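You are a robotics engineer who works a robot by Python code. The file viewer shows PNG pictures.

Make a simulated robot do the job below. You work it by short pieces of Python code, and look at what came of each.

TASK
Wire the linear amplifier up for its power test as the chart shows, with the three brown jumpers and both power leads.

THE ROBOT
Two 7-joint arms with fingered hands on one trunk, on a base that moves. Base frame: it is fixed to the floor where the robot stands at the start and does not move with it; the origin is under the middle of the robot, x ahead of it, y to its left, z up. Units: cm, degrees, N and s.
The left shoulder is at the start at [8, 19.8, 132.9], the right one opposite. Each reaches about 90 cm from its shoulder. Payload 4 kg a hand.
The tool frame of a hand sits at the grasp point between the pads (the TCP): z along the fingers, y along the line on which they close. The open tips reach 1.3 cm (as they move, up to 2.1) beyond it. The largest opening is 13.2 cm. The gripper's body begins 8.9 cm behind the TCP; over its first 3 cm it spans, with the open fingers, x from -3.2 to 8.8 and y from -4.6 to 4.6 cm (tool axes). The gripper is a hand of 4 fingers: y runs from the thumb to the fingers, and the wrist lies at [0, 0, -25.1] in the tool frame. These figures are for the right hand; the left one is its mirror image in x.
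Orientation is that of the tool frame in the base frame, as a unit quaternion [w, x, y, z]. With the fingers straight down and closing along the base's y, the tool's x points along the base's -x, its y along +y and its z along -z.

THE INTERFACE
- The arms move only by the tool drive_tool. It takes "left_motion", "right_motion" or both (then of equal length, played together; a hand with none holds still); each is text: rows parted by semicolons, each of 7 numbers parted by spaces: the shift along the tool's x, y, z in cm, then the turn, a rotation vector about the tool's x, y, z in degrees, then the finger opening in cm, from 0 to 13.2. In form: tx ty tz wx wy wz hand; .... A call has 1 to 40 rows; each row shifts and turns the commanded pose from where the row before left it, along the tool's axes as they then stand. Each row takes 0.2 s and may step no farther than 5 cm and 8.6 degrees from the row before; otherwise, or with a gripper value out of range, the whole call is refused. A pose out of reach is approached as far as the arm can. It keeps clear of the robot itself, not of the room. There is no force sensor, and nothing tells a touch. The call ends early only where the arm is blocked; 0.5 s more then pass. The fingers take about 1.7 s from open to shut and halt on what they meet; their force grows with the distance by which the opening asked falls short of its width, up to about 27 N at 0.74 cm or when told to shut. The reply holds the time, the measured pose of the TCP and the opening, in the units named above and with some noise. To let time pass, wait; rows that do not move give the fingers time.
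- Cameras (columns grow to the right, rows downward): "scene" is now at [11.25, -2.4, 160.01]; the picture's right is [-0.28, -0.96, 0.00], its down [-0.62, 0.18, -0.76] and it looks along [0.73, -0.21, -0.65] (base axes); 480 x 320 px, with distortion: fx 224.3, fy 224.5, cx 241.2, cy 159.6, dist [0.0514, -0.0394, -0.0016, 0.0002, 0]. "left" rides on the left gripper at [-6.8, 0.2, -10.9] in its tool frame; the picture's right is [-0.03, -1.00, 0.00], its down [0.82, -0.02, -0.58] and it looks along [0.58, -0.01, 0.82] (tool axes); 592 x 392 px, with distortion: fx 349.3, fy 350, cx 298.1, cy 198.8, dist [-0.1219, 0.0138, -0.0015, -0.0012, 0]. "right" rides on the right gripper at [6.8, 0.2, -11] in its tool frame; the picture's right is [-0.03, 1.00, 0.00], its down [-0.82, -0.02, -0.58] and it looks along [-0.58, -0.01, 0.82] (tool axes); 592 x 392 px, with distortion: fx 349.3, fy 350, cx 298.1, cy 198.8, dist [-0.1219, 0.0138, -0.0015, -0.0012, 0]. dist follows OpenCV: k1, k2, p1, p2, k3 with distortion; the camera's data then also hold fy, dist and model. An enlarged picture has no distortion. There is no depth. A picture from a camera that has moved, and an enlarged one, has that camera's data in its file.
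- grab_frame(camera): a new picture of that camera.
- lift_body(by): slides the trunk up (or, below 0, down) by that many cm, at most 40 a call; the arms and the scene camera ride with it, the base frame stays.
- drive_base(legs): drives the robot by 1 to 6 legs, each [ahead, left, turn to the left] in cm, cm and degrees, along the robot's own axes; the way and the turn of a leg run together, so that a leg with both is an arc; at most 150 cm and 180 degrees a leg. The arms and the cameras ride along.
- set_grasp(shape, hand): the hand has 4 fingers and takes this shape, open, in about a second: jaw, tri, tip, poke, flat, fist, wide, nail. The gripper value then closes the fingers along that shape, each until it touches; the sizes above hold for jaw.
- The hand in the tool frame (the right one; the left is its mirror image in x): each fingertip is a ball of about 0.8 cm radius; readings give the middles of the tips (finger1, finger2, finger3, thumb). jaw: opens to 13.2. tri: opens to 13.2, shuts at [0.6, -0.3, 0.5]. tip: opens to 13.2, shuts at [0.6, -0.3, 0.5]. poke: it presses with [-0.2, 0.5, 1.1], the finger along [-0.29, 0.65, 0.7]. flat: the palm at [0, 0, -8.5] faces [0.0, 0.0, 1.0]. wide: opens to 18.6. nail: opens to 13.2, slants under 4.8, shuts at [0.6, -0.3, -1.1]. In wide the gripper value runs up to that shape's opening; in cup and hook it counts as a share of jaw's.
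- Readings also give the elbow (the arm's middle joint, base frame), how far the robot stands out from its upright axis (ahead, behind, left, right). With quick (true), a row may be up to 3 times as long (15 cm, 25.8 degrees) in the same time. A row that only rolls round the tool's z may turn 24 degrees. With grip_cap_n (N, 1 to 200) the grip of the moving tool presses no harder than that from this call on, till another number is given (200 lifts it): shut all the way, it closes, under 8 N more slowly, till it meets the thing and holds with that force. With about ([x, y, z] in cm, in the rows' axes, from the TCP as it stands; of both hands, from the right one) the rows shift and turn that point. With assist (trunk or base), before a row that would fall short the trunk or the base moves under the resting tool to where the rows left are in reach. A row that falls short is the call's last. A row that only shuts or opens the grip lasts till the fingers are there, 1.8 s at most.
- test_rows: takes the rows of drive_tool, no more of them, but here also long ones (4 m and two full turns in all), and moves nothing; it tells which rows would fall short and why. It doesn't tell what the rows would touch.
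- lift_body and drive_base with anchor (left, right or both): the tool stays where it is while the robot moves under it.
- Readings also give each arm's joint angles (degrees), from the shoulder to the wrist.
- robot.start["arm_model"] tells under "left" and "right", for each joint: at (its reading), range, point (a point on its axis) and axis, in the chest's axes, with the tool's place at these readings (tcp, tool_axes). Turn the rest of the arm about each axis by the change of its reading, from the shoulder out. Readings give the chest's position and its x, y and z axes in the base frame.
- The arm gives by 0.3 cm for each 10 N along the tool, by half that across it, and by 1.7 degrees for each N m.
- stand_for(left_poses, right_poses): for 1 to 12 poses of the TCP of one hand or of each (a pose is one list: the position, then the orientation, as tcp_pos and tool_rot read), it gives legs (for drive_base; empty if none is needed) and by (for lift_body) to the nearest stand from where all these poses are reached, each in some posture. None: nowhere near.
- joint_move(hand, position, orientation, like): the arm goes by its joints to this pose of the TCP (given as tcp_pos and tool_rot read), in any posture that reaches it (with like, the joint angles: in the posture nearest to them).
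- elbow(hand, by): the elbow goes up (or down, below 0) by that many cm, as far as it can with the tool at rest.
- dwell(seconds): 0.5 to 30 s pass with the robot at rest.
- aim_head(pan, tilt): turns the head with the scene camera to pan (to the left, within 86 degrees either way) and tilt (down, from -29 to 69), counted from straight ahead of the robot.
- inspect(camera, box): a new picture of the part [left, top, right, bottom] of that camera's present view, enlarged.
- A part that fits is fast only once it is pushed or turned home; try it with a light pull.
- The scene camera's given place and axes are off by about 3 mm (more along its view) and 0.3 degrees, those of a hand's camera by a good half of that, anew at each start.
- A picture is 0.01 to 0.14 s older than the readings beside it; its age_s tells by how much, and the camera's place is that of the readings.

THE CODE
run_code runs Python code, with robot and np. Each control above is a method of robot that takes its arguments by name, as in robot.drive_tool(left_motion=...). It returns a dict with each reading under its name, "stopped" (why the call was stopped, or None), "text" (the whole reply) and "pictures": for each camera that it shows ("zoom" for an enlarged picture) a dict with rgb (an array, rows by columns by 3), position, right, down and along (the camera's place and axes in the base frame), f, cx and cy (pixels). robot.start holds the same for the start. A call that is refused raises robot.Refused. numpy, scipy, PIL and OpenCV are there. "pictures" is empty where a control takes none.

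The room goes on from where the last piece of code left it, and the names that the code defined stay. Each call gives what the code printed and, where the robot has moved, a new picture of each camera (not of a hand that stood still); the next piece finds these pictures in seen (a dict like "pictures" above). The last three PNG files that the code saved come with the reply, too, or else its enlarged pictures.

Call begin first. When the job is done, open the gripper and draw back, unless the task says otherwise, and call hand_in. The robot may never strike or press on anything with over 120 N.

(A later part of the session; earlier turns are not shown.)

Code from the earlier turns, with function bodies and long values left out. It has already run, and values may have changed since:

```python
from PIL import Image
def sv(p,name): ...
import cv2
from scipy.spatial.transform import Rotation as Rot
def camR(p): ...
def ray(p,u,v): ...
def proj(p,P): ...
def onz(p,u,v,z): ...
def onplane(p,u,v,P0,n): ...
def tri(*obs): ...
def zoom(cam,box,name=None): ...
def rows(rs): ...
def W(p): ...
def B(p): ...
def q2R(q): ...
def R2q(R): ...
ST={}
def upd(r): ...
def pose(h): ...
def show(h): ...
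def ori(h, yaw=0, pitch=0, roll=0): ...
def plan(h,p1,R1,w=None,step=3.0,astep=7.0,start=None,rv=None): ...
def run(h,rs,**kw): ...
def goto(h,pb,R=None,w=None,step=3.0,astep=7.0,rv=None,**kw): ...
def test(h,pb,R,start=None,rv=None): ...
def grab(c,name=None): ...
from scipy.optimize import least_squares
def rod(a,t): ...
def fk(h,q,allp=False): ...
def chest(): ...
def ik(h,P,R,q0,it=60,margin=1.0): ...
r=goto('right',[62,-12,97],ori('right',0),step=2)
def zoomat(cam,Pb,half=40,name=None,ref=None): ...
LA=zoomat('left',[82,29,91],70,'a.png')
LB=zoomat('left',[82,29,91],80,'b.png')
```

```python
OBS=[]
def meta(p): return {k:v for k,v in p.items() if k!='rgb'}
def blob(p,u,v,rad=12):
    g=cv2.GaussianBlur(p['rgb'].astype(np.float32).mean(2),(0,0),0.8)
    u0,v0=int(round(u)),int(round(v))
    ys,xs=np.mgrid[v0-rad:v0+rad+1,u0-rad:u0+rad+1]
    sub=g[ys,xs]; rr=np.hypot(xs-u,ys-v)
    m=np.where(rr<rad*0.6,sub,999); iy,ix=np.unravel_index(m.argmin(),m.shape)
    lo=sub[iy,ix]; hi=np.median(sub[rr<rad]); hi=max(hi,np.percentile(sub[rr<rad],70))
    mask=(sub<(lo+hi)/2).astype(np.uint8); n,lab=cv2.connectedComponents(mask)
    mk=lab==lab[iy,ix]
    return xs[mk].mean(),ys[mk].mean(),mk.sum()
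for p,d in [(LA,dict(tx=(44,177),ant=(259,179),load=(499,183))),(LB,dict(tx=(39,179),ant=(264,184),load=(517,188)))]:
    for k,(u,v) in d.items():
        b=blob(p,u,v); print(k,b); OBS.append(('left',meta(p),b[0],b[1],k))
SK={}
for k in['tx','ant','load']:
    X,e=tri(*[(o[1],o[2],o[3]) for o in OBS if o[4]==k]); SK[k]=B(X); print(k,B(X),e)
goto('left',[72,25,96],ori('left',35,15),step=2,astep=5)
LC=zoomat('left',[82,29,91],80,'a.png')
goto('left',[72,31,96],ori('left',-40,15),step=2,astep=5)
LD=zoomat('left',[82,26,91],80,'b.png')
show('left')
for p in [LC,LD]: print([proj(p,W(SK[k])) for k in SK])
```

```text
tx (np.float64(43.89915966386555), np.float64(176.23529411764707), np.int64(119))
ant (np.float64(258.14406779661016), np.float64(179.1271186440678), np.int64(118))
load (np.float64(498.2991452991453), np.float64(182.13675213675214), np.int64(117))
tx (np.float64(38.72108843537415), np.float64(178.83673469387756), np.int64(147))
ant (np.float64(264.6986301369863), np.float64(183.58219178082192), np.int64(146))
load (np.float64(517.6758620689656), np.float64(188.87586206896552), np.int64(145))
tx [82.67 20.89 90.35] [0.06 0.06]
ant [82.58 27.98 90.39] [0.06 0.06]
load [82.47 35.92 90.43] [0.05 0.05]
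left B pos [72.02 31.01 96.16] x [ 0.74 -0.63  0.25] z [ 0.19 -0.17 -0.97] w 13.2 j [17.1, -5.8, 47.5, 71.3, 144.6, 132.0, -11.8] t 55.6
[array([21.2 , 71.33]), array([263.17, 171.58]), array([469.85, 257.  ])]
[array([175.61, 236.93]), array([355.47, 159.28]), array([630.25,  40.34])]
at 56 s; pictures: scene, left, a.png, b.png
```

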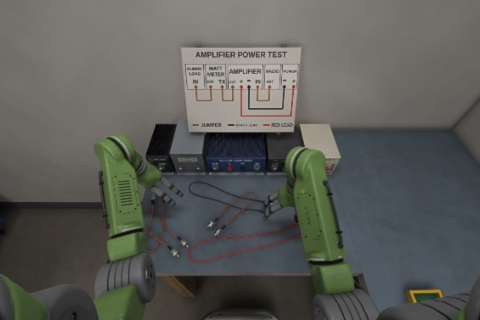

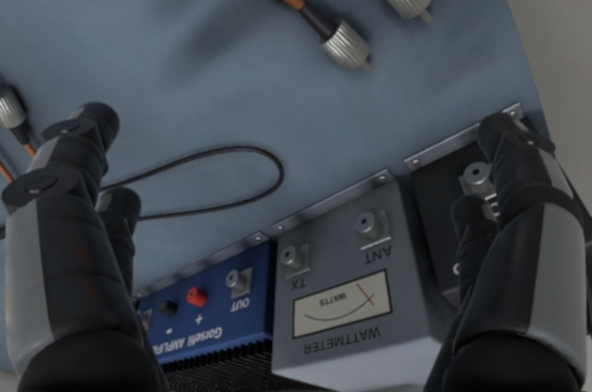

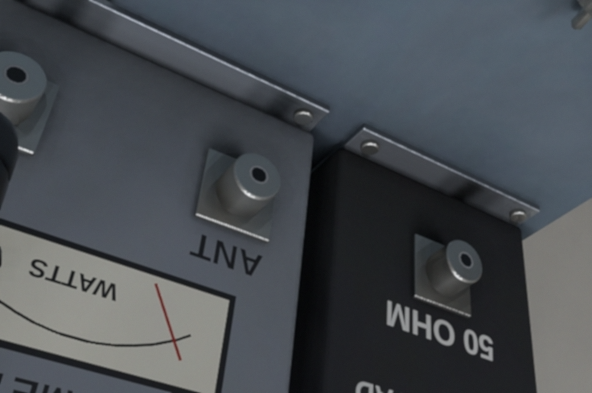

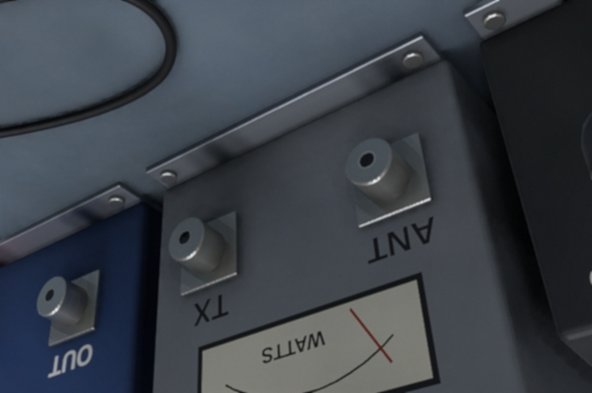

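```python
def addobs(cam,p,d,rad=12):
    for k,(u,v) in d.items():
        b=blob(p,u,v,rad); print(k,np.array(b)); OBS.append((cam,meta(p),b[0],b[1],k))
addobs('left',LC,dict(tx=(15,74),ant=(259,174),load=(466,259)))
addobs('left',LD,dict(tx=(184,237),ant=(366,159),out=(49,296)))
goto('right',[64,-20,98],ori('right',0),step=2)
goto('left',[68,14,97],ori('left',-20,30),step=2,astep=5)
LE=zoomat('left',[82,11,91],90,'a.png')
goto('left',[72,8,96],ori('left',20,10),step=2,astep=5)
LF=zoomat('left',[82,12,91],90,'b.png')
show('left')
```

```text
tx [ 15.69  74.21 212.  ]
ant [258.53 174.28 126.  ]
load [465.64 259.64  75.  ]
tx [184.05 237.01  78.  ]
ant [366.28 159.57 127.  ]
out [ 49.29 294.71  59.  ]
left B pos [71.94  7.76 95.94] x [0.93 0.34 0.17] z [ 0.16  0.05 -0.99] w 13.2 j [-22.0, 1.1, 39.4, 70.3, 126.6, 129.6, 83.2] t 61.7
at 62 s; pictures: scene, right, left, a.png, b.png
```

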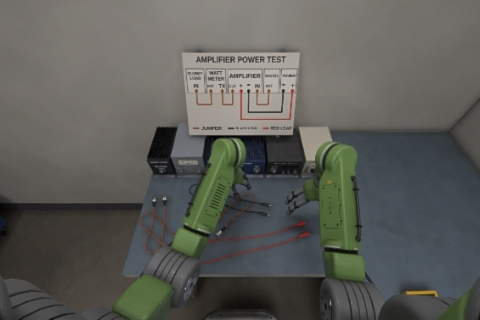

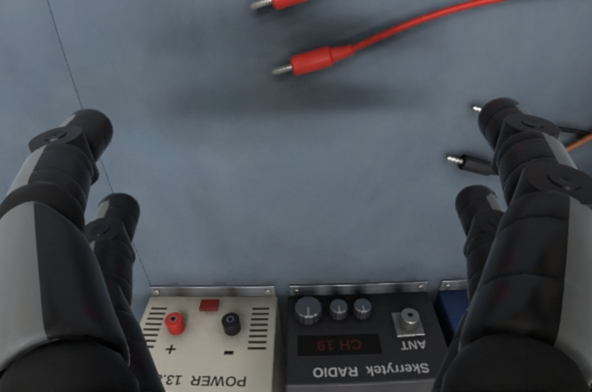

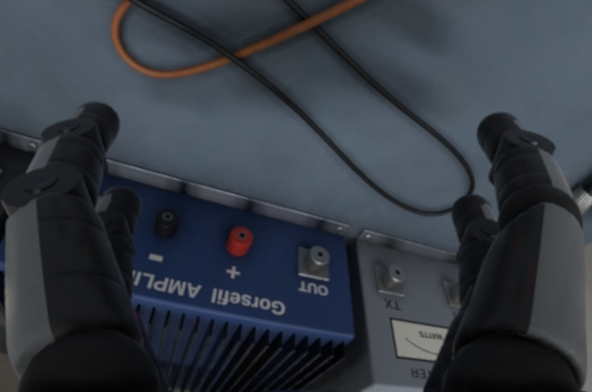

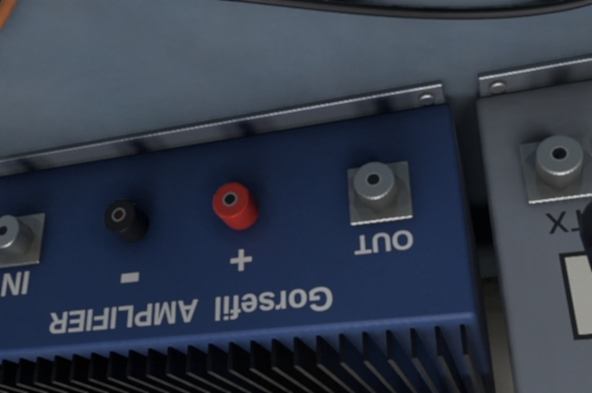

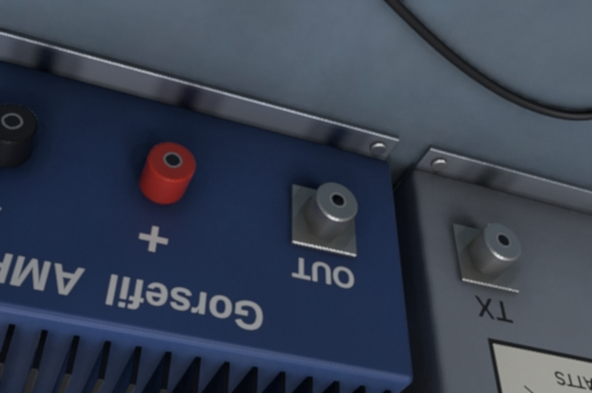

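```python
def blob(p,u,v,rad=12):
    g=cv2.GaussianBlur(p['rgb'][:,:,1].astype(np.float32),(0,0),0.6)
    g=np.pad(g,30,mode='edge'); u+=30; v+=30
    u0,v0=int(round(u)),int(round(v))
    ys,xs=np.mgrid[v0-rad:v0+rad+1,u0-rad:u0+rad+1]
    sub=g[ys,xs]; rr=np.hypot(xs-u,ys-v)
    m=np.where(rr<max(2.1,rad*0.3),sub,999); iy,ix=np.unravel_index(m.argmin(),m.shape)
    lo=sub[iy,ix]; hi=np.percentile(sub[rr<rad],80)
    mask=(sub<lo*0.55+hi*0.45).astype(np.uint8); n,lab=cv2.connectedComponents(mask,connectivity=4)
    mk=lab==lab[iy,ix]
    return xs[mk].mean()-30,ys[mk].mean()-30,mk.sum()
addobs('left',LE,dict(tx=(559,153),out=(373,179),ap=(230,199),am=(119,214)),9)
addobs('left',LF,dict(tx=(503,240),out=(337,200),ap=(172,159),am=(12,121)),10)
goto('left',[64,28,98],ori('left',0,0),step=2,astep=5)
goto('right',[71,-2,96],ori('right',20,15),step=2,astep=5)
RA=zoomat('right',[82,3,91],90,'a.png')
goto('right',[70,-2,95],ori('right',-25,35),step=2,astep=5)
RB_=zoomat('right',[82,-5,91],90,'b.png')
goto('right',[71,-19,95],ori('right',15,30),step=2,astep=5)
RC=zoomat('right',[82,-18,91],110,'c.png')
show('right')
```

```text
tx [558.91 153.15 111.  ]
out [372.91 178.93  85.  ]
ap [229.47 198.65  62.  ]
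am [118.02 214.24  49.  ]
tx [503.27 239.67  70.  ]
out [337.56 199.48  79.  ]
ap [172.23 159.5  101.  ]
am [ 11.74 120.62 119.  ]
right B pos [ 70.95 -19.18  94.92] x [-0.84 -0.22 -0.5 ] z [ 0.49  0.13 -0.86] w 13.06 j [10.4, -26.8, 47.3, 86.4, 163.9, 94.8, 37.1] t 71.7
at 72 s; pictures: scene, right, left, a.png, b.png, c.png
```

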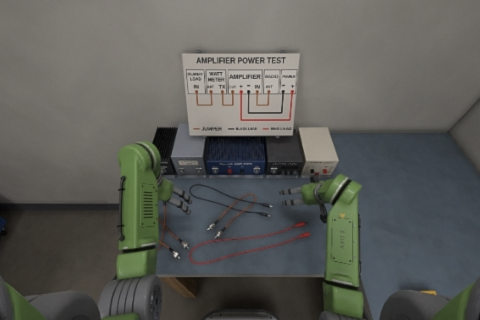

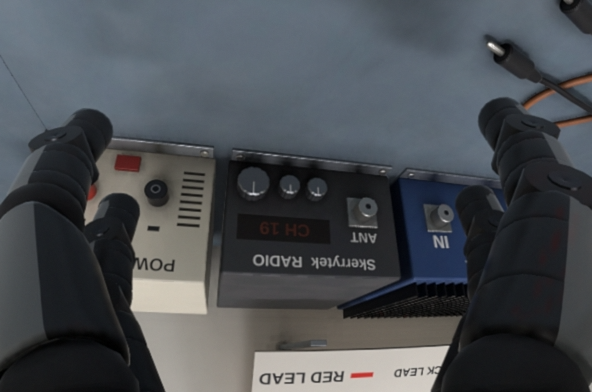

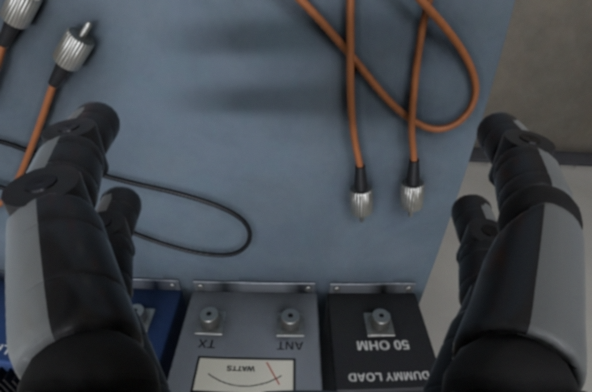

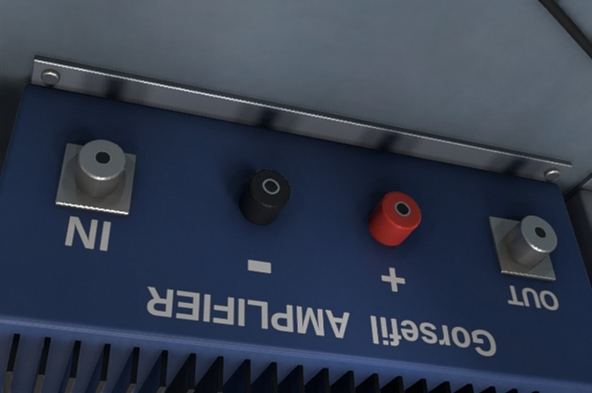

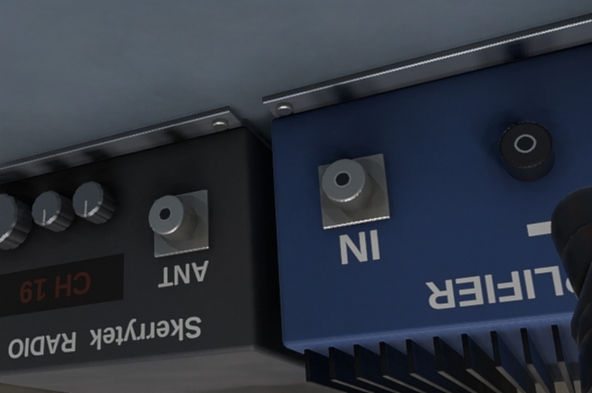

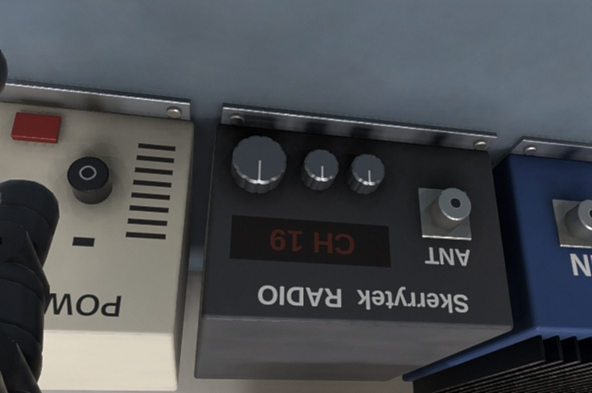

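```python
addobs('right',RA,dict(inn=(103,157),am=(271,185),ap=(402,208),out=(540,232)),10)
addobs('right',RB_,dict(rant=(164,214),inn=(343,179),am=(524,143)),11)
addobs('right',RC,dict(pm=(88,173),rant=(455,202)),9)
goto('right',[71,-24,95],ori('right',-25,25),step=2,astep=5)
RD=zoomat('right',[82,-27,91],90,'a.png')
goto('right',[73,-25,95],ori('right',30,0),step=2,astep=5)
RE=zoomat('right',[82,-24,91],90,'b.png')
goto('right',[72,-17,95],ori('right',-10,0),step=2,astep=5)
RF=zoomat('right',[82,-20,91],110,'c.png')
show('right')
```

```text
inn [102.41 157.27 128.  ]
am [270.58 185.88  93.  ]
ap [402.26 208.48  82.  ]
out [539.82 231.95  78.  ]
rant [164.52 213.38  88.  ]
inn [342.07 178.74 125.  ]
am [524.81 143.01 161.  ]
pm [ 87.36 172.31  89.  ]
rant [455.06 202.48  63.  ]
right B pos [ 71.91 -16.88  94.94] x [-0.98  0.17 -0.01] z [ 0.01 -0.01 -1.  ] w 13.06 j [0.3, -3.2, 50.6, 57.5, 131.4, 131.9, 51.4] t 78.9
at 79 s; pictures: scene, right, a.png, b.png, c.png
```

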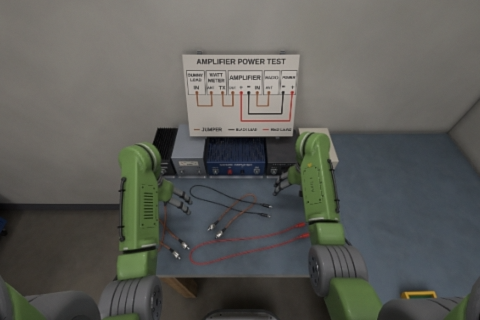

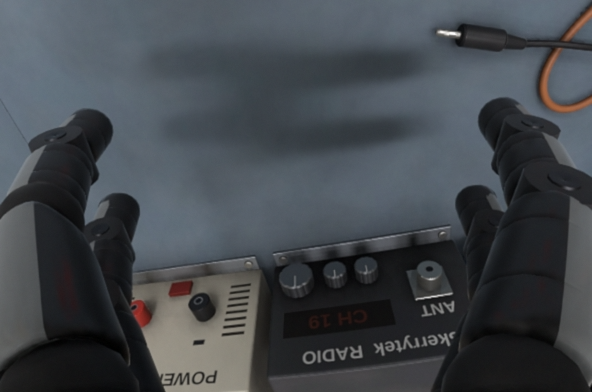

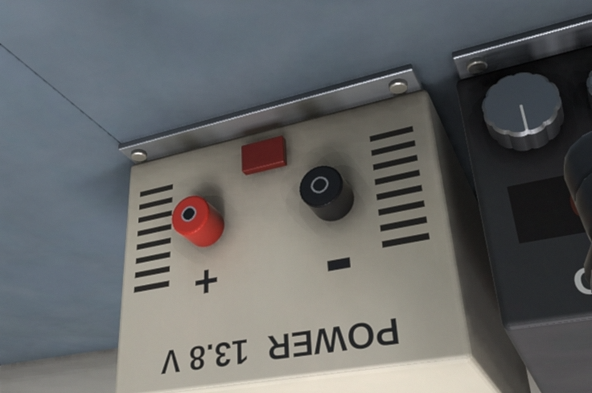

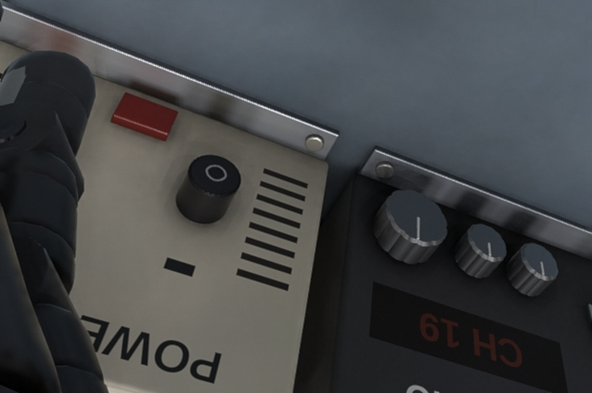

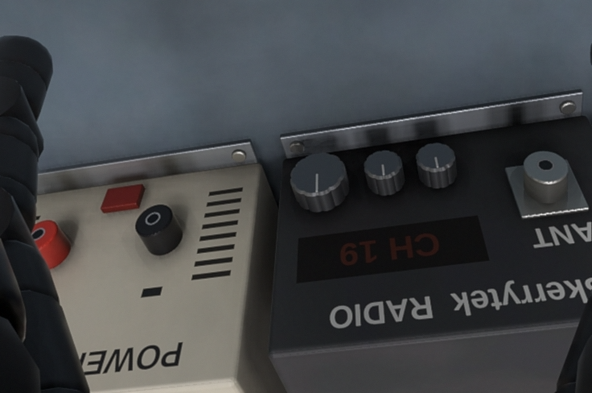

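```python
addobs('right',RD,dict(pp=(189,214),pm=(319,184)),9)
addobs('right',RE,dict(pm=(216,173)),11)
addobs('right',RF,dict(pm=(153,218),rant=(545,164)),8)
goto('right',[72,-31,95],ori('right',12,0),step=2,astep=5)
RG=zoomat('right',[82,-27,91],90,'a.png')
goto('right',[63,-20,98],ori('right',0,0),step=2,astep=5)
SA=zoomat('scene',[82,12,90],27,'b.png')
SB=zoomat('scene',[82,-12,90],27,'c.png')
```

```text
pp [188.23 213.45  83.  ]
pm [319.1  184.35 113.  ]
pm [215.78 172.42 137.  ]
pm [152.3  218.12  57.  ]
rant [545.09 164.78  93.  ]
  off by [-0.26  0.14 -0.08] 0.42463071064996283
at 84 s; pictures: scene, right, a.png, b.png, c.png
```

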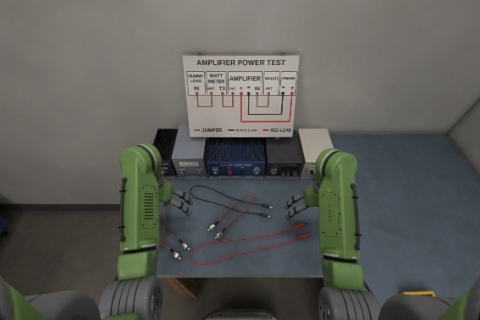

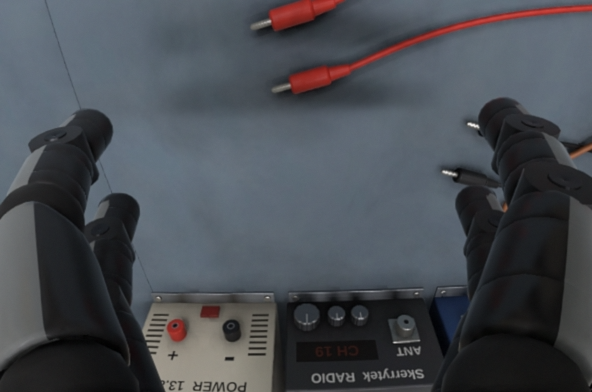

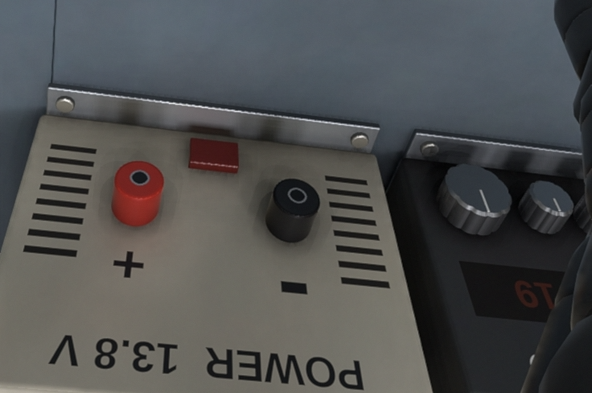

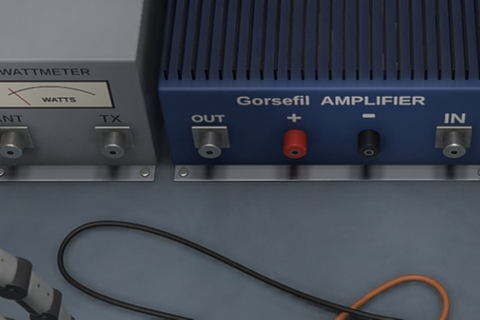

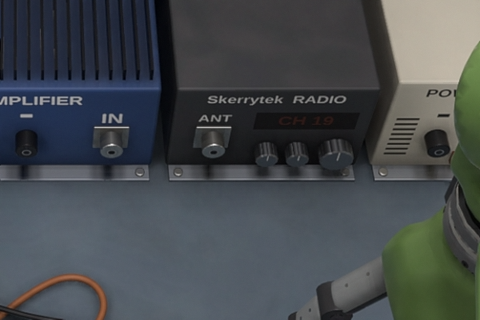

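```python
addobs('right',RG,dict(pp=(139,177),pm=(296,195)),10)
addobs('scene',SA,dict(ant=(10,152),tx=(113,152),out=(209,152),ap=(294,152),inn=(455,152)),5)
addobs('scene',SB,dict(inn=(111,153),rant=(213,153)),5)
CAL={c:np.zeros(6) for c in['left','right','scene']}
def corr(p,x):
    q=dict(p);R=camR(p);U,_,Vt=np.linalg.svd(R);R=U@Vt
    R2=R@Rot.from_rotvec(np.radians(x[3:])).as_matrix()
    q['position']=np.array(p['position'])+R@x[:3];q['right'],q['down'],q['along']=R2.T
    return q
def BA():
    names=sorted({o[4] for o in OBS});cams=['left','right','scene']
    x0=np.r_[np.zeros(18),np.concatenate([tri(*[(o[1],o[2],o[3]) for o in OBS if o[4]==k])[0] for k in names])]
    def res(x,raw=False):
        out=[]
        for c,p,u,v,k in OBS:
            i=cams.index(c);X=x[18+3*names.index(k):][:3];q=corr(p,x[6*i:6*i+6])
            dist=(X-q['position'])@q['along']
            e=(proj(q,X)-[u,v])*dist/p['f']
            out+=list(e if raw else e/(0.04 if c!='scene' else 0.08))
        if raw: return np.array(out).reshape(-1,2)
        pr=np.array([.17]*3+[.17]*3);ps=np.array([.3,.3,.5,.3,.3,.3])
        return np.r_[out,x[:6]/pr,x[6:12]/pr,x[12:18]/ps]
    s=least_squares(res,x0)
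    cov=np.linalg.inv(s.jac.T@s.jac);sd=np.sqrt(np.diag(cov))
    for i,c in enumerate(cams): CAL[c]=s.x[6*i:6*i+6];print(c,CAL[c],sd[6*i:6*i+6])
    for j,k in enumerate(names): SK[k]=B(s.x[18+3*j:21+3*j]);print(k,SK[k],sd[18+3*j:21+3*j])
    e=res(s.x,True);print('rms',e.std(),'max',abs(e).max())
    return e
e=BA();print(e.T)
```

```text
pp [139.36 177.16 121.  ]
pm [296.94 194.99 110.  ]
ant [  9.67 152.07  15.  ]
tx [112.4 152.2  15. ]
out [209.19 152.    16.  ]
ap [294.38 152.08  13.  ]
inn [453.67 151.93  15.  ]
inn [111.14 152.07  14.  ]
rant [213.33 152.07  15.  ]
left [-0.1   0.03 -0.19 -0.2  -0.01 -0.07] [0.07 0.08 0.05 0.12 0.13 0.07]
right [ 0.08  0.11  0.16 -0.09  0.07  0.02] [0.08 0.08 0.05 0.14 0.14 0.1 ]
scene [ 0.04 -0.19 -0.5   0.3   0.05  0.06] [0.26 0.26 0.23 0.16 0.15 0.14]
am [83.07  2.69 90.4 ] [0.07 0.05 0.08]
ant [83.1  27.93 90.3 ] [0.06 0.04 0.08]
ap [83.07  7.91 90.36] [0.06 0.04 0.08]
inn [82.95 -3.27 90.51] [0.1  0.06 0.1 ]
load [82.89 35.99 90.42] [0.1  0.05 0.08]
out [83.1  13.93 90.32] [0.04 0.04 0.07]
pm [ 83.26 -26.29  90.45] [0.05 0.05 0.08]
pp [ 83.33 -31.48  90.4 ] [0.08 0.07 0.1 ]
rant [ 83.12 -10.48  90.44] [0.05 0.05 0.07]
tx [83.06 20.71 90.34] [0.04 0.04 0.07]
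rms 0.03481979463050659 max 0.07968921783862007
[[ 0.06  0.07  0.06  0.03  0.02 -0.04  0.03 -0.02  0.   -0.06 -0.04 -0.02 -0.03 -0.   -0.03 -0.05 -0.02  0.01  0.02 -0.01 -0.02 -0.03 -0.01 -0.02
  -0.01  0.02  0.05 -0.03 -0.02  0.01 -0.01 -0.02  0.08  0.02 -0.   -0.   -0.   -0.02 -0.03 -0.    0.    0.02  0.03]
 [ 0.04  0.04  0.04 -0.02 -0.04  0.01 -0.05 -0.06 -0.07  0.04  0.06 -0.01  0.   -0.04 -0.03 -0.03  0.02  0.02  0.02  0.04  0.01  0.02  0.01  0.03
  -0.05 -0.01 -0.03  0.08  0.07  0.01  0.04 -0.06 -0.05 -0.04 -0.01 -0.01 -0.01 -0.01 -0.   -0.    0.04  0.03 -0.06]]
at 84 s; pictures: none, as the robot has not moved
```

```python
def C(p,cam): return corr(p,CAL[cam])
# flange corners of ANT socket
for a,b,c,d in [((221,235),(229,231),(196,216),(360,227)),((294,236),(302,233),(269,241),(431,206))]:
    X,e=tri((C(LA,'left'),*a),(C(LB,'left'),*b),(C(LC,'left'),*c),(C(LD,'left'),*d));print('flange',B(X),e)
X,e=tri((C(LA,'left'),319,94),(C(LB,'left'),340,76),(C(LC,'left'),329,111),(C(LD,'left'),423,35));print('foot',B(X),e)
X,e=tri((C(RD,'right'),339,263),(C(RE,'right'),180,267),(C(RG,'right'),294,287),(C(RF,'right'),152,291));print('supply panel',B(X),e)
_grab=grab;_zoom=zoom
def grab(c,name=None): return C(_grab(c,name),c)
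def zoom(c,box,name=None): return C(_zoom(c,box,name),c)
goto('left',[70,33,94],ori('left',0,-25),step=2,astep=5)
show('left')
A1=zoomat('left',[70.5,34.5,87.3],55,'a.png')
goto('left',[70,33,94],ori('left',-80,-5),step=2,astep=6)
show('left')
A2=zoomat('left',[70.5,34.5,87.3],70,'b.png')
```

```text
flange [84.45 26.74 91.55] [0.11 0.03 0.09 0.07]
flange [84.38 29.16 91.63] [0.11 0.01 0.06 0.11]
foot [83.42 30.34 86.3 ] [0.13 0.04 0.06 0.1 ]
supply panel [ 84.68 -26.24  92.89] [0.07 0.06 0.01 0.06]
left B pos [70.11 33.01 93.9 ] x [ 0.9  -0.   -0.43] z [-0.43  0.   -0.9 ] w 13.2 j [10.5, 26.6, 35.4, 25.5, 116.1, 146.4, 19.4] t 85.5
left B pos [69.95 32.92 94.1 ] x [ 0.17 -0.98 -0.08] z [-0.01  0.08 -1.  ] w 13.2 j [10.4, -8.5, 61.5, 46.5, 132.3, 123.3, -44.2] t 88.7
at 89 s; pictures: scene, left, a.png, b.png
```

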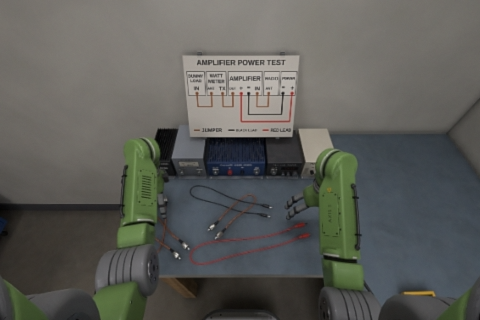

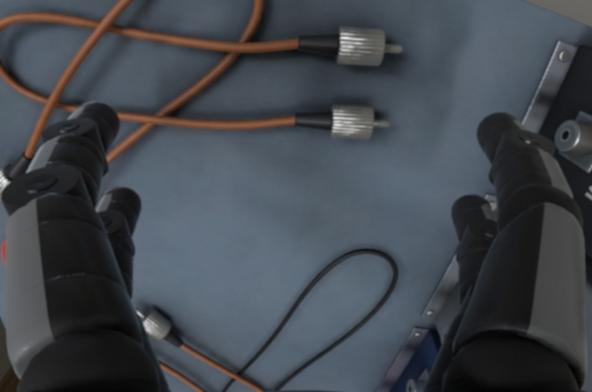

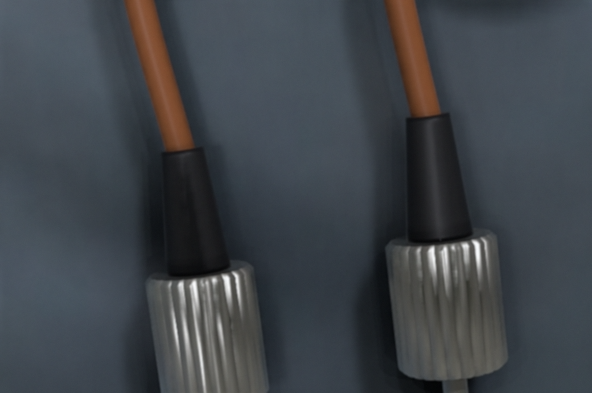

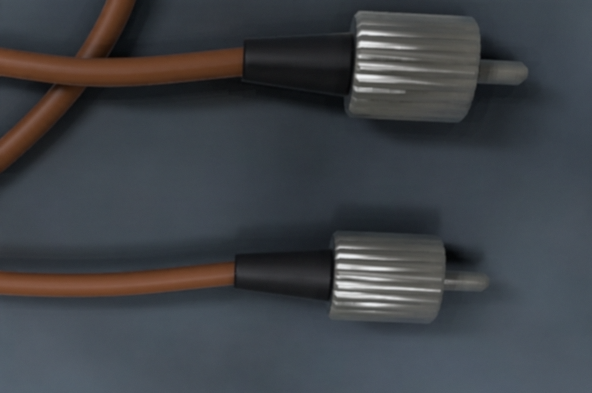

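```python
print('boot end outer',*[B(x) if i==0 else x for i,x in enumerate(tri((A1,428,117),(A2,244,60)))])
print('boot end inner',*[B(x) if i==0 else x for i,x in enumerate(tri((A1,182,151),(A2,235,271)))])
for z in [87.1]:
  for n,uv in dict(o_tip=(529,72),o_rf=(477,69),o_rb=(350,65),o_boot=(244,60),o_e1=(415,13),o_e2=(410,121),o_p1=(500,60),o_p2=(500,84),c1=(200,51),c2=(200,80),b1=(246,40),b2=(246,80),b3=(345,34),b4=(345,94),i_tip=(489,281),i_rf=(443,279),i_rb=(331,276),i_boot=(235,271),i_e1=(390,233),i_e2=(385,322)).items():
    print(n,B(onz(A2,*uv,z)))
print(B(A2['position']),A2['f'])
```

```text
boot end outer [69.11 36.79 86.53] [0.05 0.05]
boot end inner [69.76 32.73 86.47] [0.06 0.06]
o_tip [74.26 37.71 87.1 ]
o_rf [73.3  37.57 87.1 ]
o_rb [70.98 37.16 87.1 ]
o_boot [69.05 36.86 87.1 ]
o_e1 [71.9  38.23 87.1 ]
o_e2 [72.34 36.45 87.1 ]
o_p1 [73.66 37.79 87.1 ]
o_p2 [73.8  37.41 87.1 ]
c1 [68.23 36.84 87.1 ]
c2 [68.31 36.36 87.1 ]
b1 [69.01 37.19 87.1 ]
b2 [69.15 36.53 87.1 ]
b3 [70.76 37.64 87.1 ]
b4 [71.01 36.66 87.1 ]
i_tip [74.86 33.77 87.1 ]
i_rf [73.91 33.62 87.1 ]
i_rb [71.62 33.22 87.1 ]
i_boot [69.66 32.93 87.1 ]
i_e1 [72.57 34.32 87.1 ]
i_e2 [72.99 32.47 87.1 ]
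[ 68.55  38.79 105.71] 926.4
at 89 s; pictures: none, as the robot has not moved
```

```python
goto('left',[70,36,93],ori('left',-80,35),step=2,astep=6)
show('left')
A3=zoomat('left',[72,35,87.3],70,'a.png')
print(B(A3['position']))
```

```text
left B pos [69.98 36.01 92.97] x [ 0.14 -0.8   0.58] z [ 0.1  -0.57 -0.82] w 13.2 j [34.2, 8.5, 43.8, 39.5, 164.1, 133.0, -68.4] t 90.7
[67.52 47.96 98.05]
at 91 s; pictures: scene, left, a.png
```

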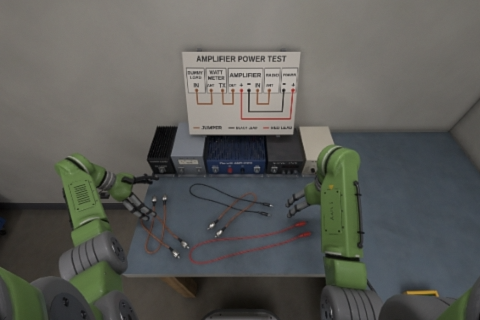

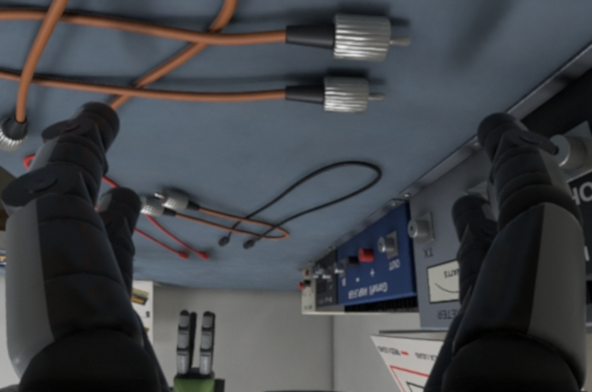

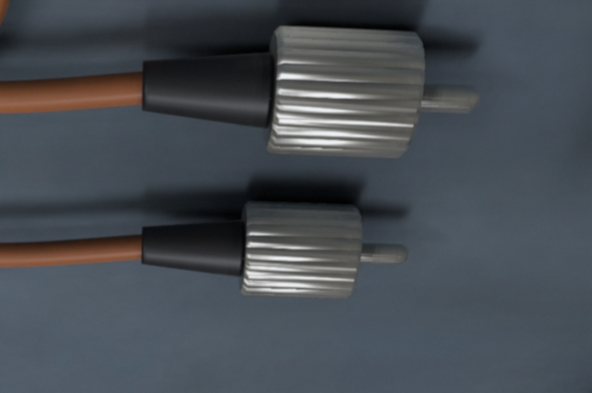

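```python
def T(*o):
    X,e=tri(*o); return B(X),e
print('o tip',*T((A2,529,72),(A3,480,99)))
print('o boot',*T((A2,244,60),(A3,143,87)))
print('o pinbase',*T((A2,482,71),(A3,424,97)))
print('i tip',*T((A2,489,281),(A3,408,253)))
print('i boot',*T((A2,235,271),(A3,142,247)))
```

```text
o tip [74.32 37.7  86.93] [0.01 0.01]
o boot [69.05 36.84 86.93] [0. 0.]
o pinbase [73.45 37.54 86.91] [0. 0.]
i tip [74.93 33.72 86.93] [0.01 0.01]
i boot [69.67 32.9  87.01] [0. 0.]
at 91 s; pictures: none, as the robot has not moved
```

```python
def Ry(yaw): return np.array([np.cos(np.radians(yaw)),np.sin(np.radians(yaw)),0])
def toolcam(p,h):
    P,R=pose(h); q=dict(p); q['position']=R.T@(p['position']-P)
    for k in['right','down','along']: q[k]=R.T@p[k]
    return q
tip=np.array([74.32,37.70,86.93]);boot=np.array([69.05,36.84,86.93])
yaw=np.degrees(np.arctan2(*(tip-boot)[[1,0]]));print(yaw)
S_GRIP=1.85  # tip to front finger pair
g=tip-Ry(yaw)*(S_GRIP+1.8)+[0,0,0.5]
goto('left',[70,36,95],ori('left',-40,5),step=2,astep=6)
goto('left',g+[0,0,4],ori('left',yaw),w=2.8,step=2,astep=6)
run('left',[[0,0,0,0,0,0,2.8]])
show('left');print(ST['left_fingertips'])
P=grab('left','a.png');PT=toolcam(P,'left')
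print(proj(PT,np.array(ST['left_fingertips'])))
```

```text
9.268279361644165
left B pos [70.64 37.26 91.4 ] x [ 0.99  0.16 -0.  ] z [-0. -0. -1.] w 2.74 j [18.3, 3.2, 40.1, 58.9, 134.5, 127.7, 35.2] t 95.6
[[-1.76, 2.16, 0.54], [1.77, 2.08, 0.4], [1.76, -2.16, 0.49], [-1.85, -2.2, 0.52]]
[[240.66 129.18]
 [248.12 209.81]
 [350.13 210.05]
 [361.94 129.74]]
at 96 s; pictures: scene, left, a.png
```

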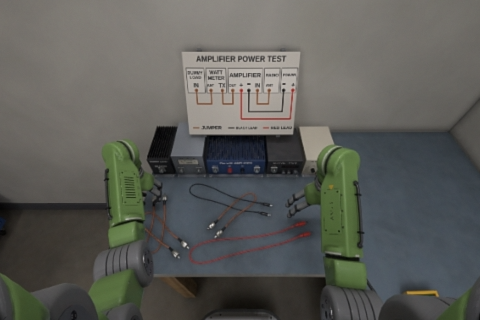

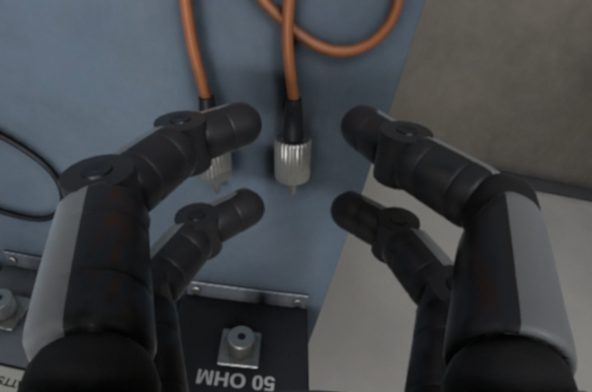

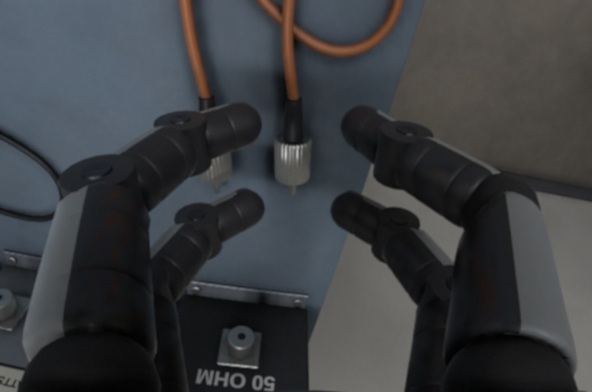

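```python
for uv in [(240,125),(180,137),(100,195),(362,127),(405,148),(500,200)]:
    print(onplane(PT,*uv,[-1.8,0,0],np.array([1.,0,0])))
print(proj(P,[W(tip),W(boot)]))
def overlay(p,tipb,d,kind='pl',name='a.png',scale=1,extra=[]):
    im=p['rgb'].copy()
    if scale!=1: im=cv2.resize(im,None,fx=scale,fy=scale,interpolation=cv2.INTER_CUBIC)
    d=np.array(d,float);d/=np.linalg.norm(d);a=np.cross(d,[0,0,1.]);a/=np.linalg.norm(a);b=np.cross(d,a)
    t=np.linspace(0,2*np.pi,40)
    for s,r in PROF[kind]:
        pts=np.array([W(tipb-d*s+r*(a*np.cos(x)+b*np.sin(x))) for x in t])
        uv=(proj(p,pts)+0.5)*scale-0.5
        cv2.polylines(im,[np.round(uv*16).astype(np.int32)],True,(0,255,0),1,cv2.LINE_AA,4)
    for X in extra:
        uv=(proj(p,W(X))+0.5)*scale-0.5;cv2.drawMarker(im,tuple(int(round(x)) for x in uv),(255,255,0),cv2.MARKER_CROSS,10,1)
    Image.fromarray(im).save(name)
PROF={'pl':[(0.15,0.2),(1.05,0.92),(3.25,0.92),(5.34,0.33)]}
Z=zoomat('left',(tip+boot)/2,60)
overlay(Z,tip,tip-boot,name='a.png')
```

```text
[-1.8   2.22  0.81]
[-1.8   4.15 -0.23]
[-1.8   5.37 -3.72]
[-1.8  -2.26  0.87]
[-1.8  -3.47 -0.72]
[-1.8  -5.45 -3.62]
[[294.65 193.09]
 [296.51  96.49]]
at 96 s; pictures: a.png
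```

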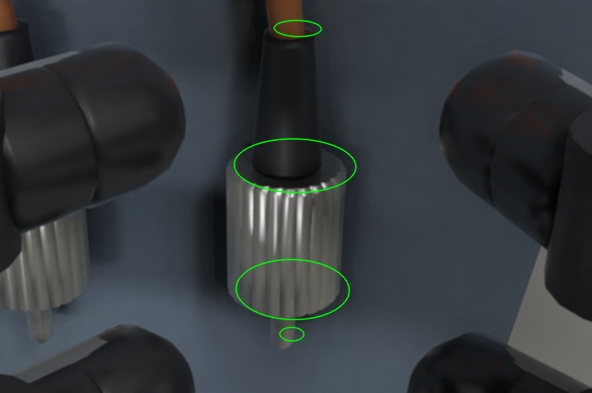

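```python
def raw(p,c): return meta(corr(p,-CAL[c]))
for p,d in [(A2,dict(ot=(526,72),it=(486,281),ob=(244,60))),(A3,dict(ot=(476,99),it=(405,253),ob=(143,87))),(Z,dict(ot=(283,342),it=(41,335),ob=(288,34)))]:
    for k,uv in d.items(): OBS.append(('left',raw(p,'left'),*uv,k))
e=BA();print(e.T[:,-9:])
run('left',[[0,0,0,0,0,0,8.0]]*2)
P=grab('left');PT=toolcam(P,'left');print(ST['left_fingertips'])
```

```text
left [ 0.03  0.08 -0.2  -0.15 -0.14 -0.06] [0.05 0.06 0.05 0.11 0.11 0.07]
right [ 0.12  0.13  0.14 -0.11  0.1   0.  ] [0.08 0.07 0.05 0.14 0.14 0.09]
scene [ 0.02 -0.2  -0.54  0.31  0.02  0.05] [0.26 0.26 0.23 0.16 0.15 0.14]
am [83.07  2.74 90.42] [0.07 0.04 0.06]
ant [83.09 27.99 90.33] [0.06 0.03 0.06]
ap [83.07  7.97 90.38] [0.06 0.04 0.06]
inn [82.94 -3.22 90.55] [0.1  0.06 0.08]
it [74.98 33.66 86.92] [0.04 0.04 0.07]
load [82.85 36.03 90.46] [0.1  0.04 0.07]
ob [69.15 36.83 86.95] [0.03 0.03 0.07]
ot [74.37 37.67 86.94] [0.04 0.03 0.06]
out [83.1  13.99 90.35] [0.04 0.04 0.05]
pm [ 83.26 -26.24  90.48] [0.05 0.05 0.06]
pp [ 83.34 -31.43  90.44] [0.08 0.07 0.08]
rant [ 83.12 -10.43  90.47] [0.05 0.04 0.06]
tx [83.07 20.77 90.36] [0.04 0.03 0.05]
rms 0.033345173056529065 max 0.08596794550789737
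[[ 0.02  0.02  0.01 -0.01 -0.02  0.01  0.02  0.03  0.01]
 [ 0.01  0.03  0.01  0.   -0.    0.01 -0.01 -0.01 -0.02]]
[[-1.83, 4.84, 0.55], [1.84, 4.74, 0.5], [1.75, -4.7, 0.4], [-1.77, -4.79, 0.56]]
at 97 s; pictures: scene, left
```

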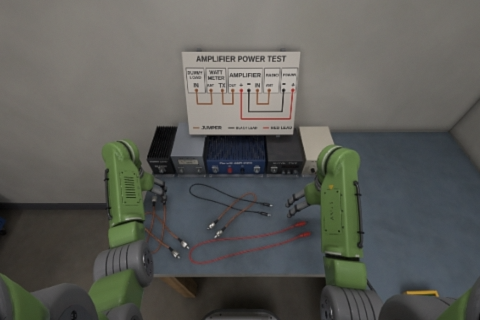

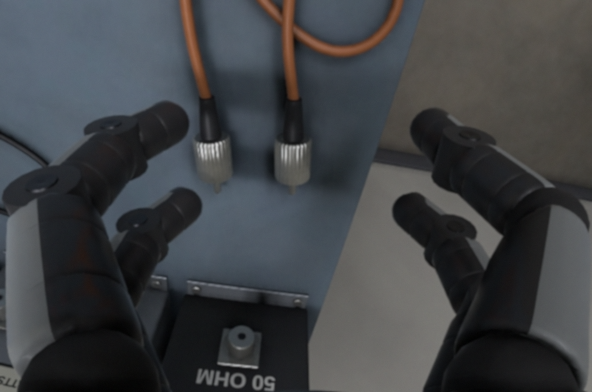

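```python
for uv in [(168,123),(120,148),(60,205),(433,130),(462,160),(535,230)]:
    print(onplane(PT,*uv,[-1.8,0,0],np.array([1.,0,0])))
yaw=9.0; d=Ry(yaw); n=Ry(yaw+90)
tip=SK['it'].copy()
g=tip-d*(S_GRIP+1.8)+[0,0,0.5]
w0=10.0
g2=g+n*(1.9-(w0/2+0.8))
goto('left',g2+[0,0,2.2],ori('left',yaw),w=w0,step=2)
run('left',[[0,0,0,0,0,0,w0]]*2)
show('left');print(ST['left_fingertips'])
P=grab('left');PT=toolcam(P,'left')
```

```text
[-1.8   4.84  0.88]
[-1.8   5.84 -1.12]
[-1.8   6.16 -4.26]
[-1.8  -5.01  0.74]
[-1.8  -5.25 -1.51]
[-1.8  -5.84 -4.95]
left B pos [72.03 29.14 89.62] x [ 0.99  0.16 -0.  ] z [-0. -0. -1.] w 9.93 j [7.8, 2.9, 36.9, 59.7, 137.1, 123.5, 48.2] t 98.8
[[-1.81, 5.76, 0.45], [1.8, 5.76, 0.49], [1.8, -5.72, 0.52], [-1.78, -5.82, 0.59]]
at 99 s; pictures: scene, left
```

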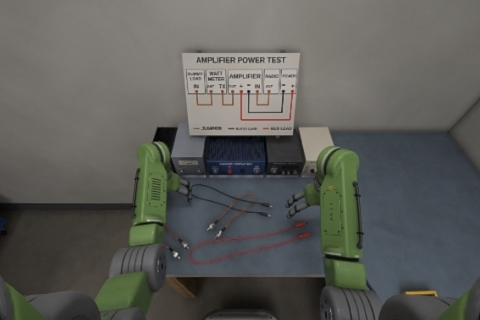

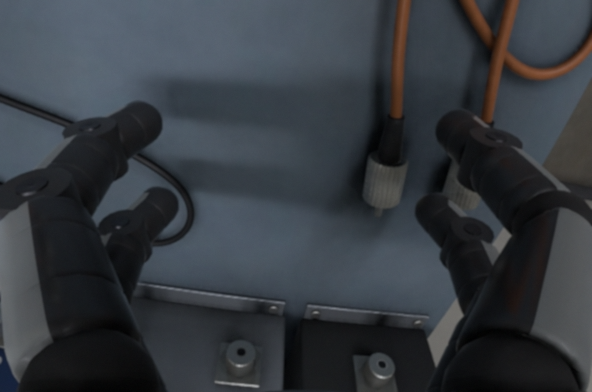

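```python
print([B(onz(P,*uv,86.2)) for uv in [(190,215),(180,188),(150,163),(175,238)]])
def tipsB(h):
    p,R=pose(h); return np.array([B(p+R@np.array(t)) for t in ST[h+'_fingertips']])
w0=8.0
g2=g+n*(1.9-(w0/2+0.8))
goto('left',g2+[0,0,2.0],ori('left',yaw),w=w0,step=2)
run('left',[[0,0,0,0,0,0,w0]])
print(tipsB('left'))
goto('left',g2+[0,0,0.05],ori('left',yaw),step=0.7)
print(tipsB('left'))
grab('left','a.png')
for w in [7,6,5,4,3.2]: run('left',[[0,0,0,0,0,0,w]])
print(tipsB('left'))
```

```text
[array([77.39, 24.27, 86.2 ]), array([75.72, 23.76, 86.2 ]), array([74.51, 22.29, 86.2 ]), array([79.23, 23.41, 86.2 ])]
[[70.65 25.44 88.64]
 [74.24 25.92 88.68]
 [72.85 35.18 88.8 ]
 [69.18 34.6  88.78]]
[[70.89 25.4  87.06]
 [74.42 25.95 87.13]
 [72.95 35.35 87.13]
 [69.32 34.82 87.01]]
[[70.4  27.83 87.15]
 [73.95 28.34 87.12]
 [73.28 32.96 87.15]
 [69.71 32.4  87.04]]
at 106 s; pictures: scene, left, a.png
```

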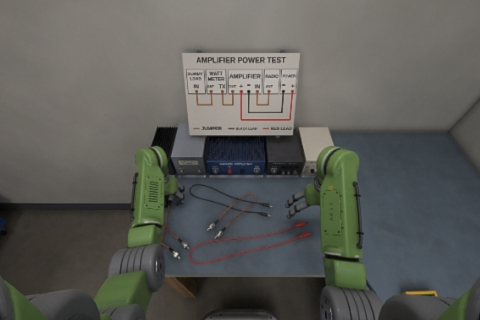

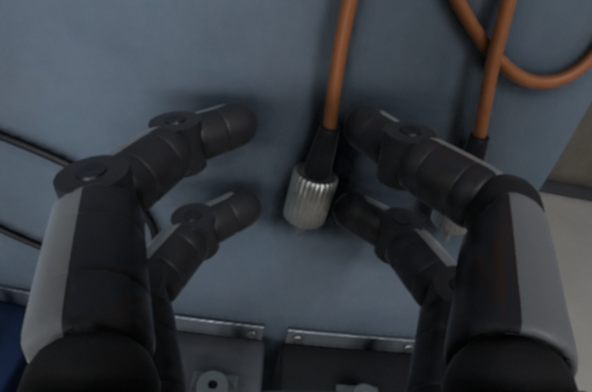

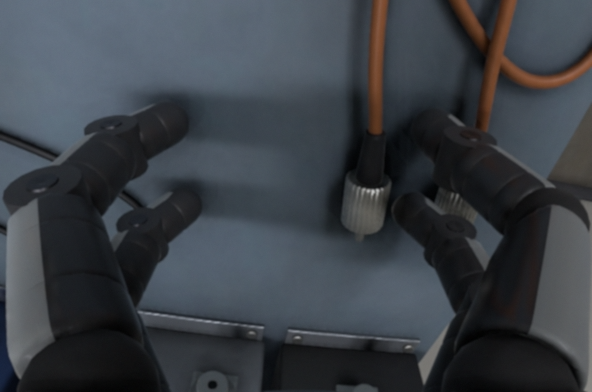

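```python
p,R=pose('left');print(B(p))
run('left',[[0,0,0.1,0,0,0,2.2]])
r=run('left',[[0,0,0,0,0,0,0]]*2,grip_cap_n=20)
show('left');print(ST['left_fingertips'])
Z=zoom('left',[180,90,420,250],'a.png')
```

```text
[71.87 30.38 87.6 ]
left B pos [71.9  30.42 87.32] x [0.99 0.15 0.  ] z [ 0. -0. -1.] w 1.44 j [9.5, 4.4, 33.4, 58.5, 140.2, 118.3, 49.2] t 108.0
[[-1.72, 0.83, 0.23], [1.83, 1.51, 0.41], [1.78, -1.34, 0.41], [-1.79, -1.01, 0.28]]
at 108 s; pictures: scene, left, a.png
```

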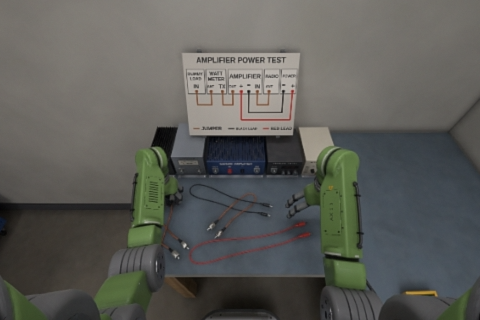

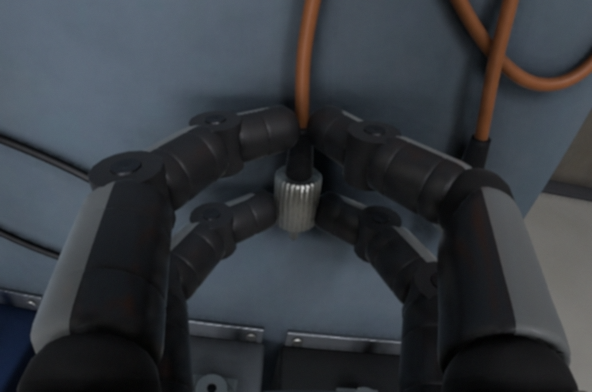

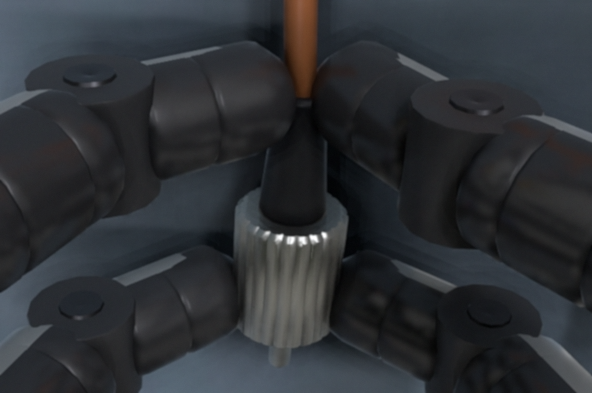

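```python
p,R=pose('left')
goto('left',B(p)+[0,0,3.5],R,step=0.8)
goto('left',[74,28,90.85],ori('left',0),step=1,astep=3)
show('left');print(ST['left_fingertips'])
test('right',[75,12,96],ori('right',70,35))
```

```text
left B pos [73.97 28.14 90.92] x [ 1.    0.01 -0.  ] z [-0.  0. -1.] w 1.43 j [6.3, 7.3, 36.8, 55.8, 136.5, 124.3, 40.4] t 110.7
[[-1.72, 0.83, 0.23], [1.83, 1.51, 0.41], [1.78, -1.34, 0.41], [-1.79, -1.01, 0.28]]
right hand would fall short: row 9, 10 (row 9: joint 5 at its end (1 is at the shoulder); short by 2.9 cm and 6.0 degrees; another posture of the arm reaches the last pose; with assist the robot looks for a place from which the rows are in reach)
right fingertips at the last pose, as now bent (base frame): [[68.9, -4.7, 94.5], [70.6, -2.3, 96.5], [82.7, -10.8, 96.5], [81.0, -13.2, 94.5]]
at 111 s; pictures: scene, left
```

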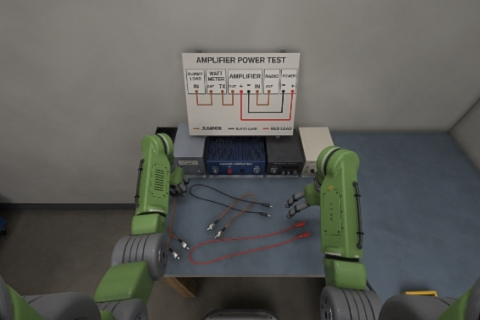

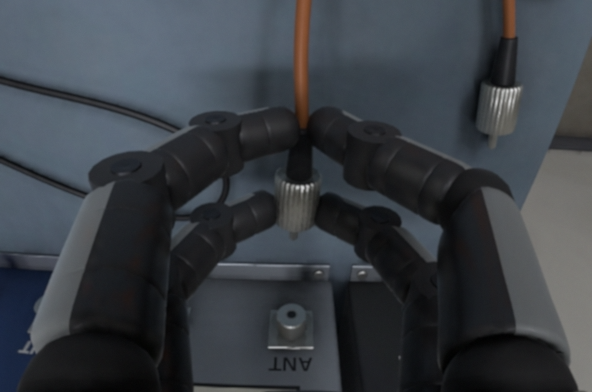

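```python
def ok(h,pb,R,start=None):
    rs=plan(h,W(pb),R,step=4.5,astep=8,start=start)
    t=robot.test_rows(**{h+'_motion':rows(rs)})['text'].split('\n')[0]
    return t
for pb,y,pt in [([73,12,95],90,35),([73,12,95],90,45),([73,12,94],80,25),([73,12,94],100,40),([73,10,94],90,20)]:
    print(pb,y,pt,ok('right',pb,ori('right',y,pt))[:150])
```

```text
[73, 12, 95] 90 35 right hand would fall short: row 10, 11, 12 (row 10: joint 3, 5 at its end (1 is at the shoulder); short by 1.1 cm and 3.0 degrees; another posture of
[73, 12, 95] 90 45 right hand would fall short: row 9, 10, 11, 12, 13 (row 9: joint 5 at its end (1 is at the shoulder); short by 2.2 cm and 6.0 degrees; another posture
[73, 12, 94] 80 25 every row is in reach
[73, 12, 94] 100 40 right hand would fall short: row 10, 11, 12, 13, 14 (row 10: joint 5 at its end (1 is at the shoulder); short by 0.9 cm and 3.0 degrees; another postu
[73, 10, 94] 90 20 every row is in reach
at 111 s; pictures: scene
```

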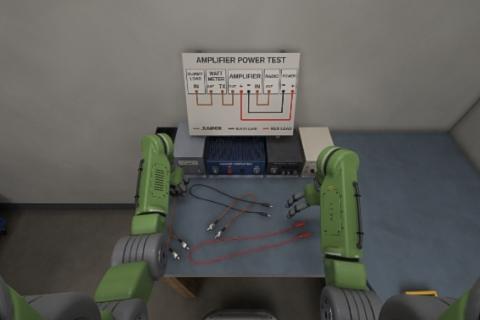

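```python
goto('right',[70,0,96],ori('right',45,15),w=9,step=2,astep=6)
goto('right',[74,13,93],ori('right',82,24),step=2,astep=6)
show('right');show('left')
ZR=zoomat('right',[79,28,90.4],45,'a.png')
ZL=zoom('left',[180,170,420,330],'b.png')
```

```text
right B pos [73.8  12.98 93.13] x [-0.13 -0.91 -0.39] z [ 0.05  0.39 -0.92] w 8.94 j [-23.6, 14.2, 31.0, 57.4, 164.4, 109.2, -1.1] t 117.0
left B pos [73.95 28.15 90.92] x [ 1.    0.01 -0.  ] z [-0. -0. -1.] w 1.44 j [6.2, 3.0, 48.9, 47.8, 136.8, 124.1, 40.7] t 117.0
at 117 s; pictures: scene, right, a.png, b.png
```

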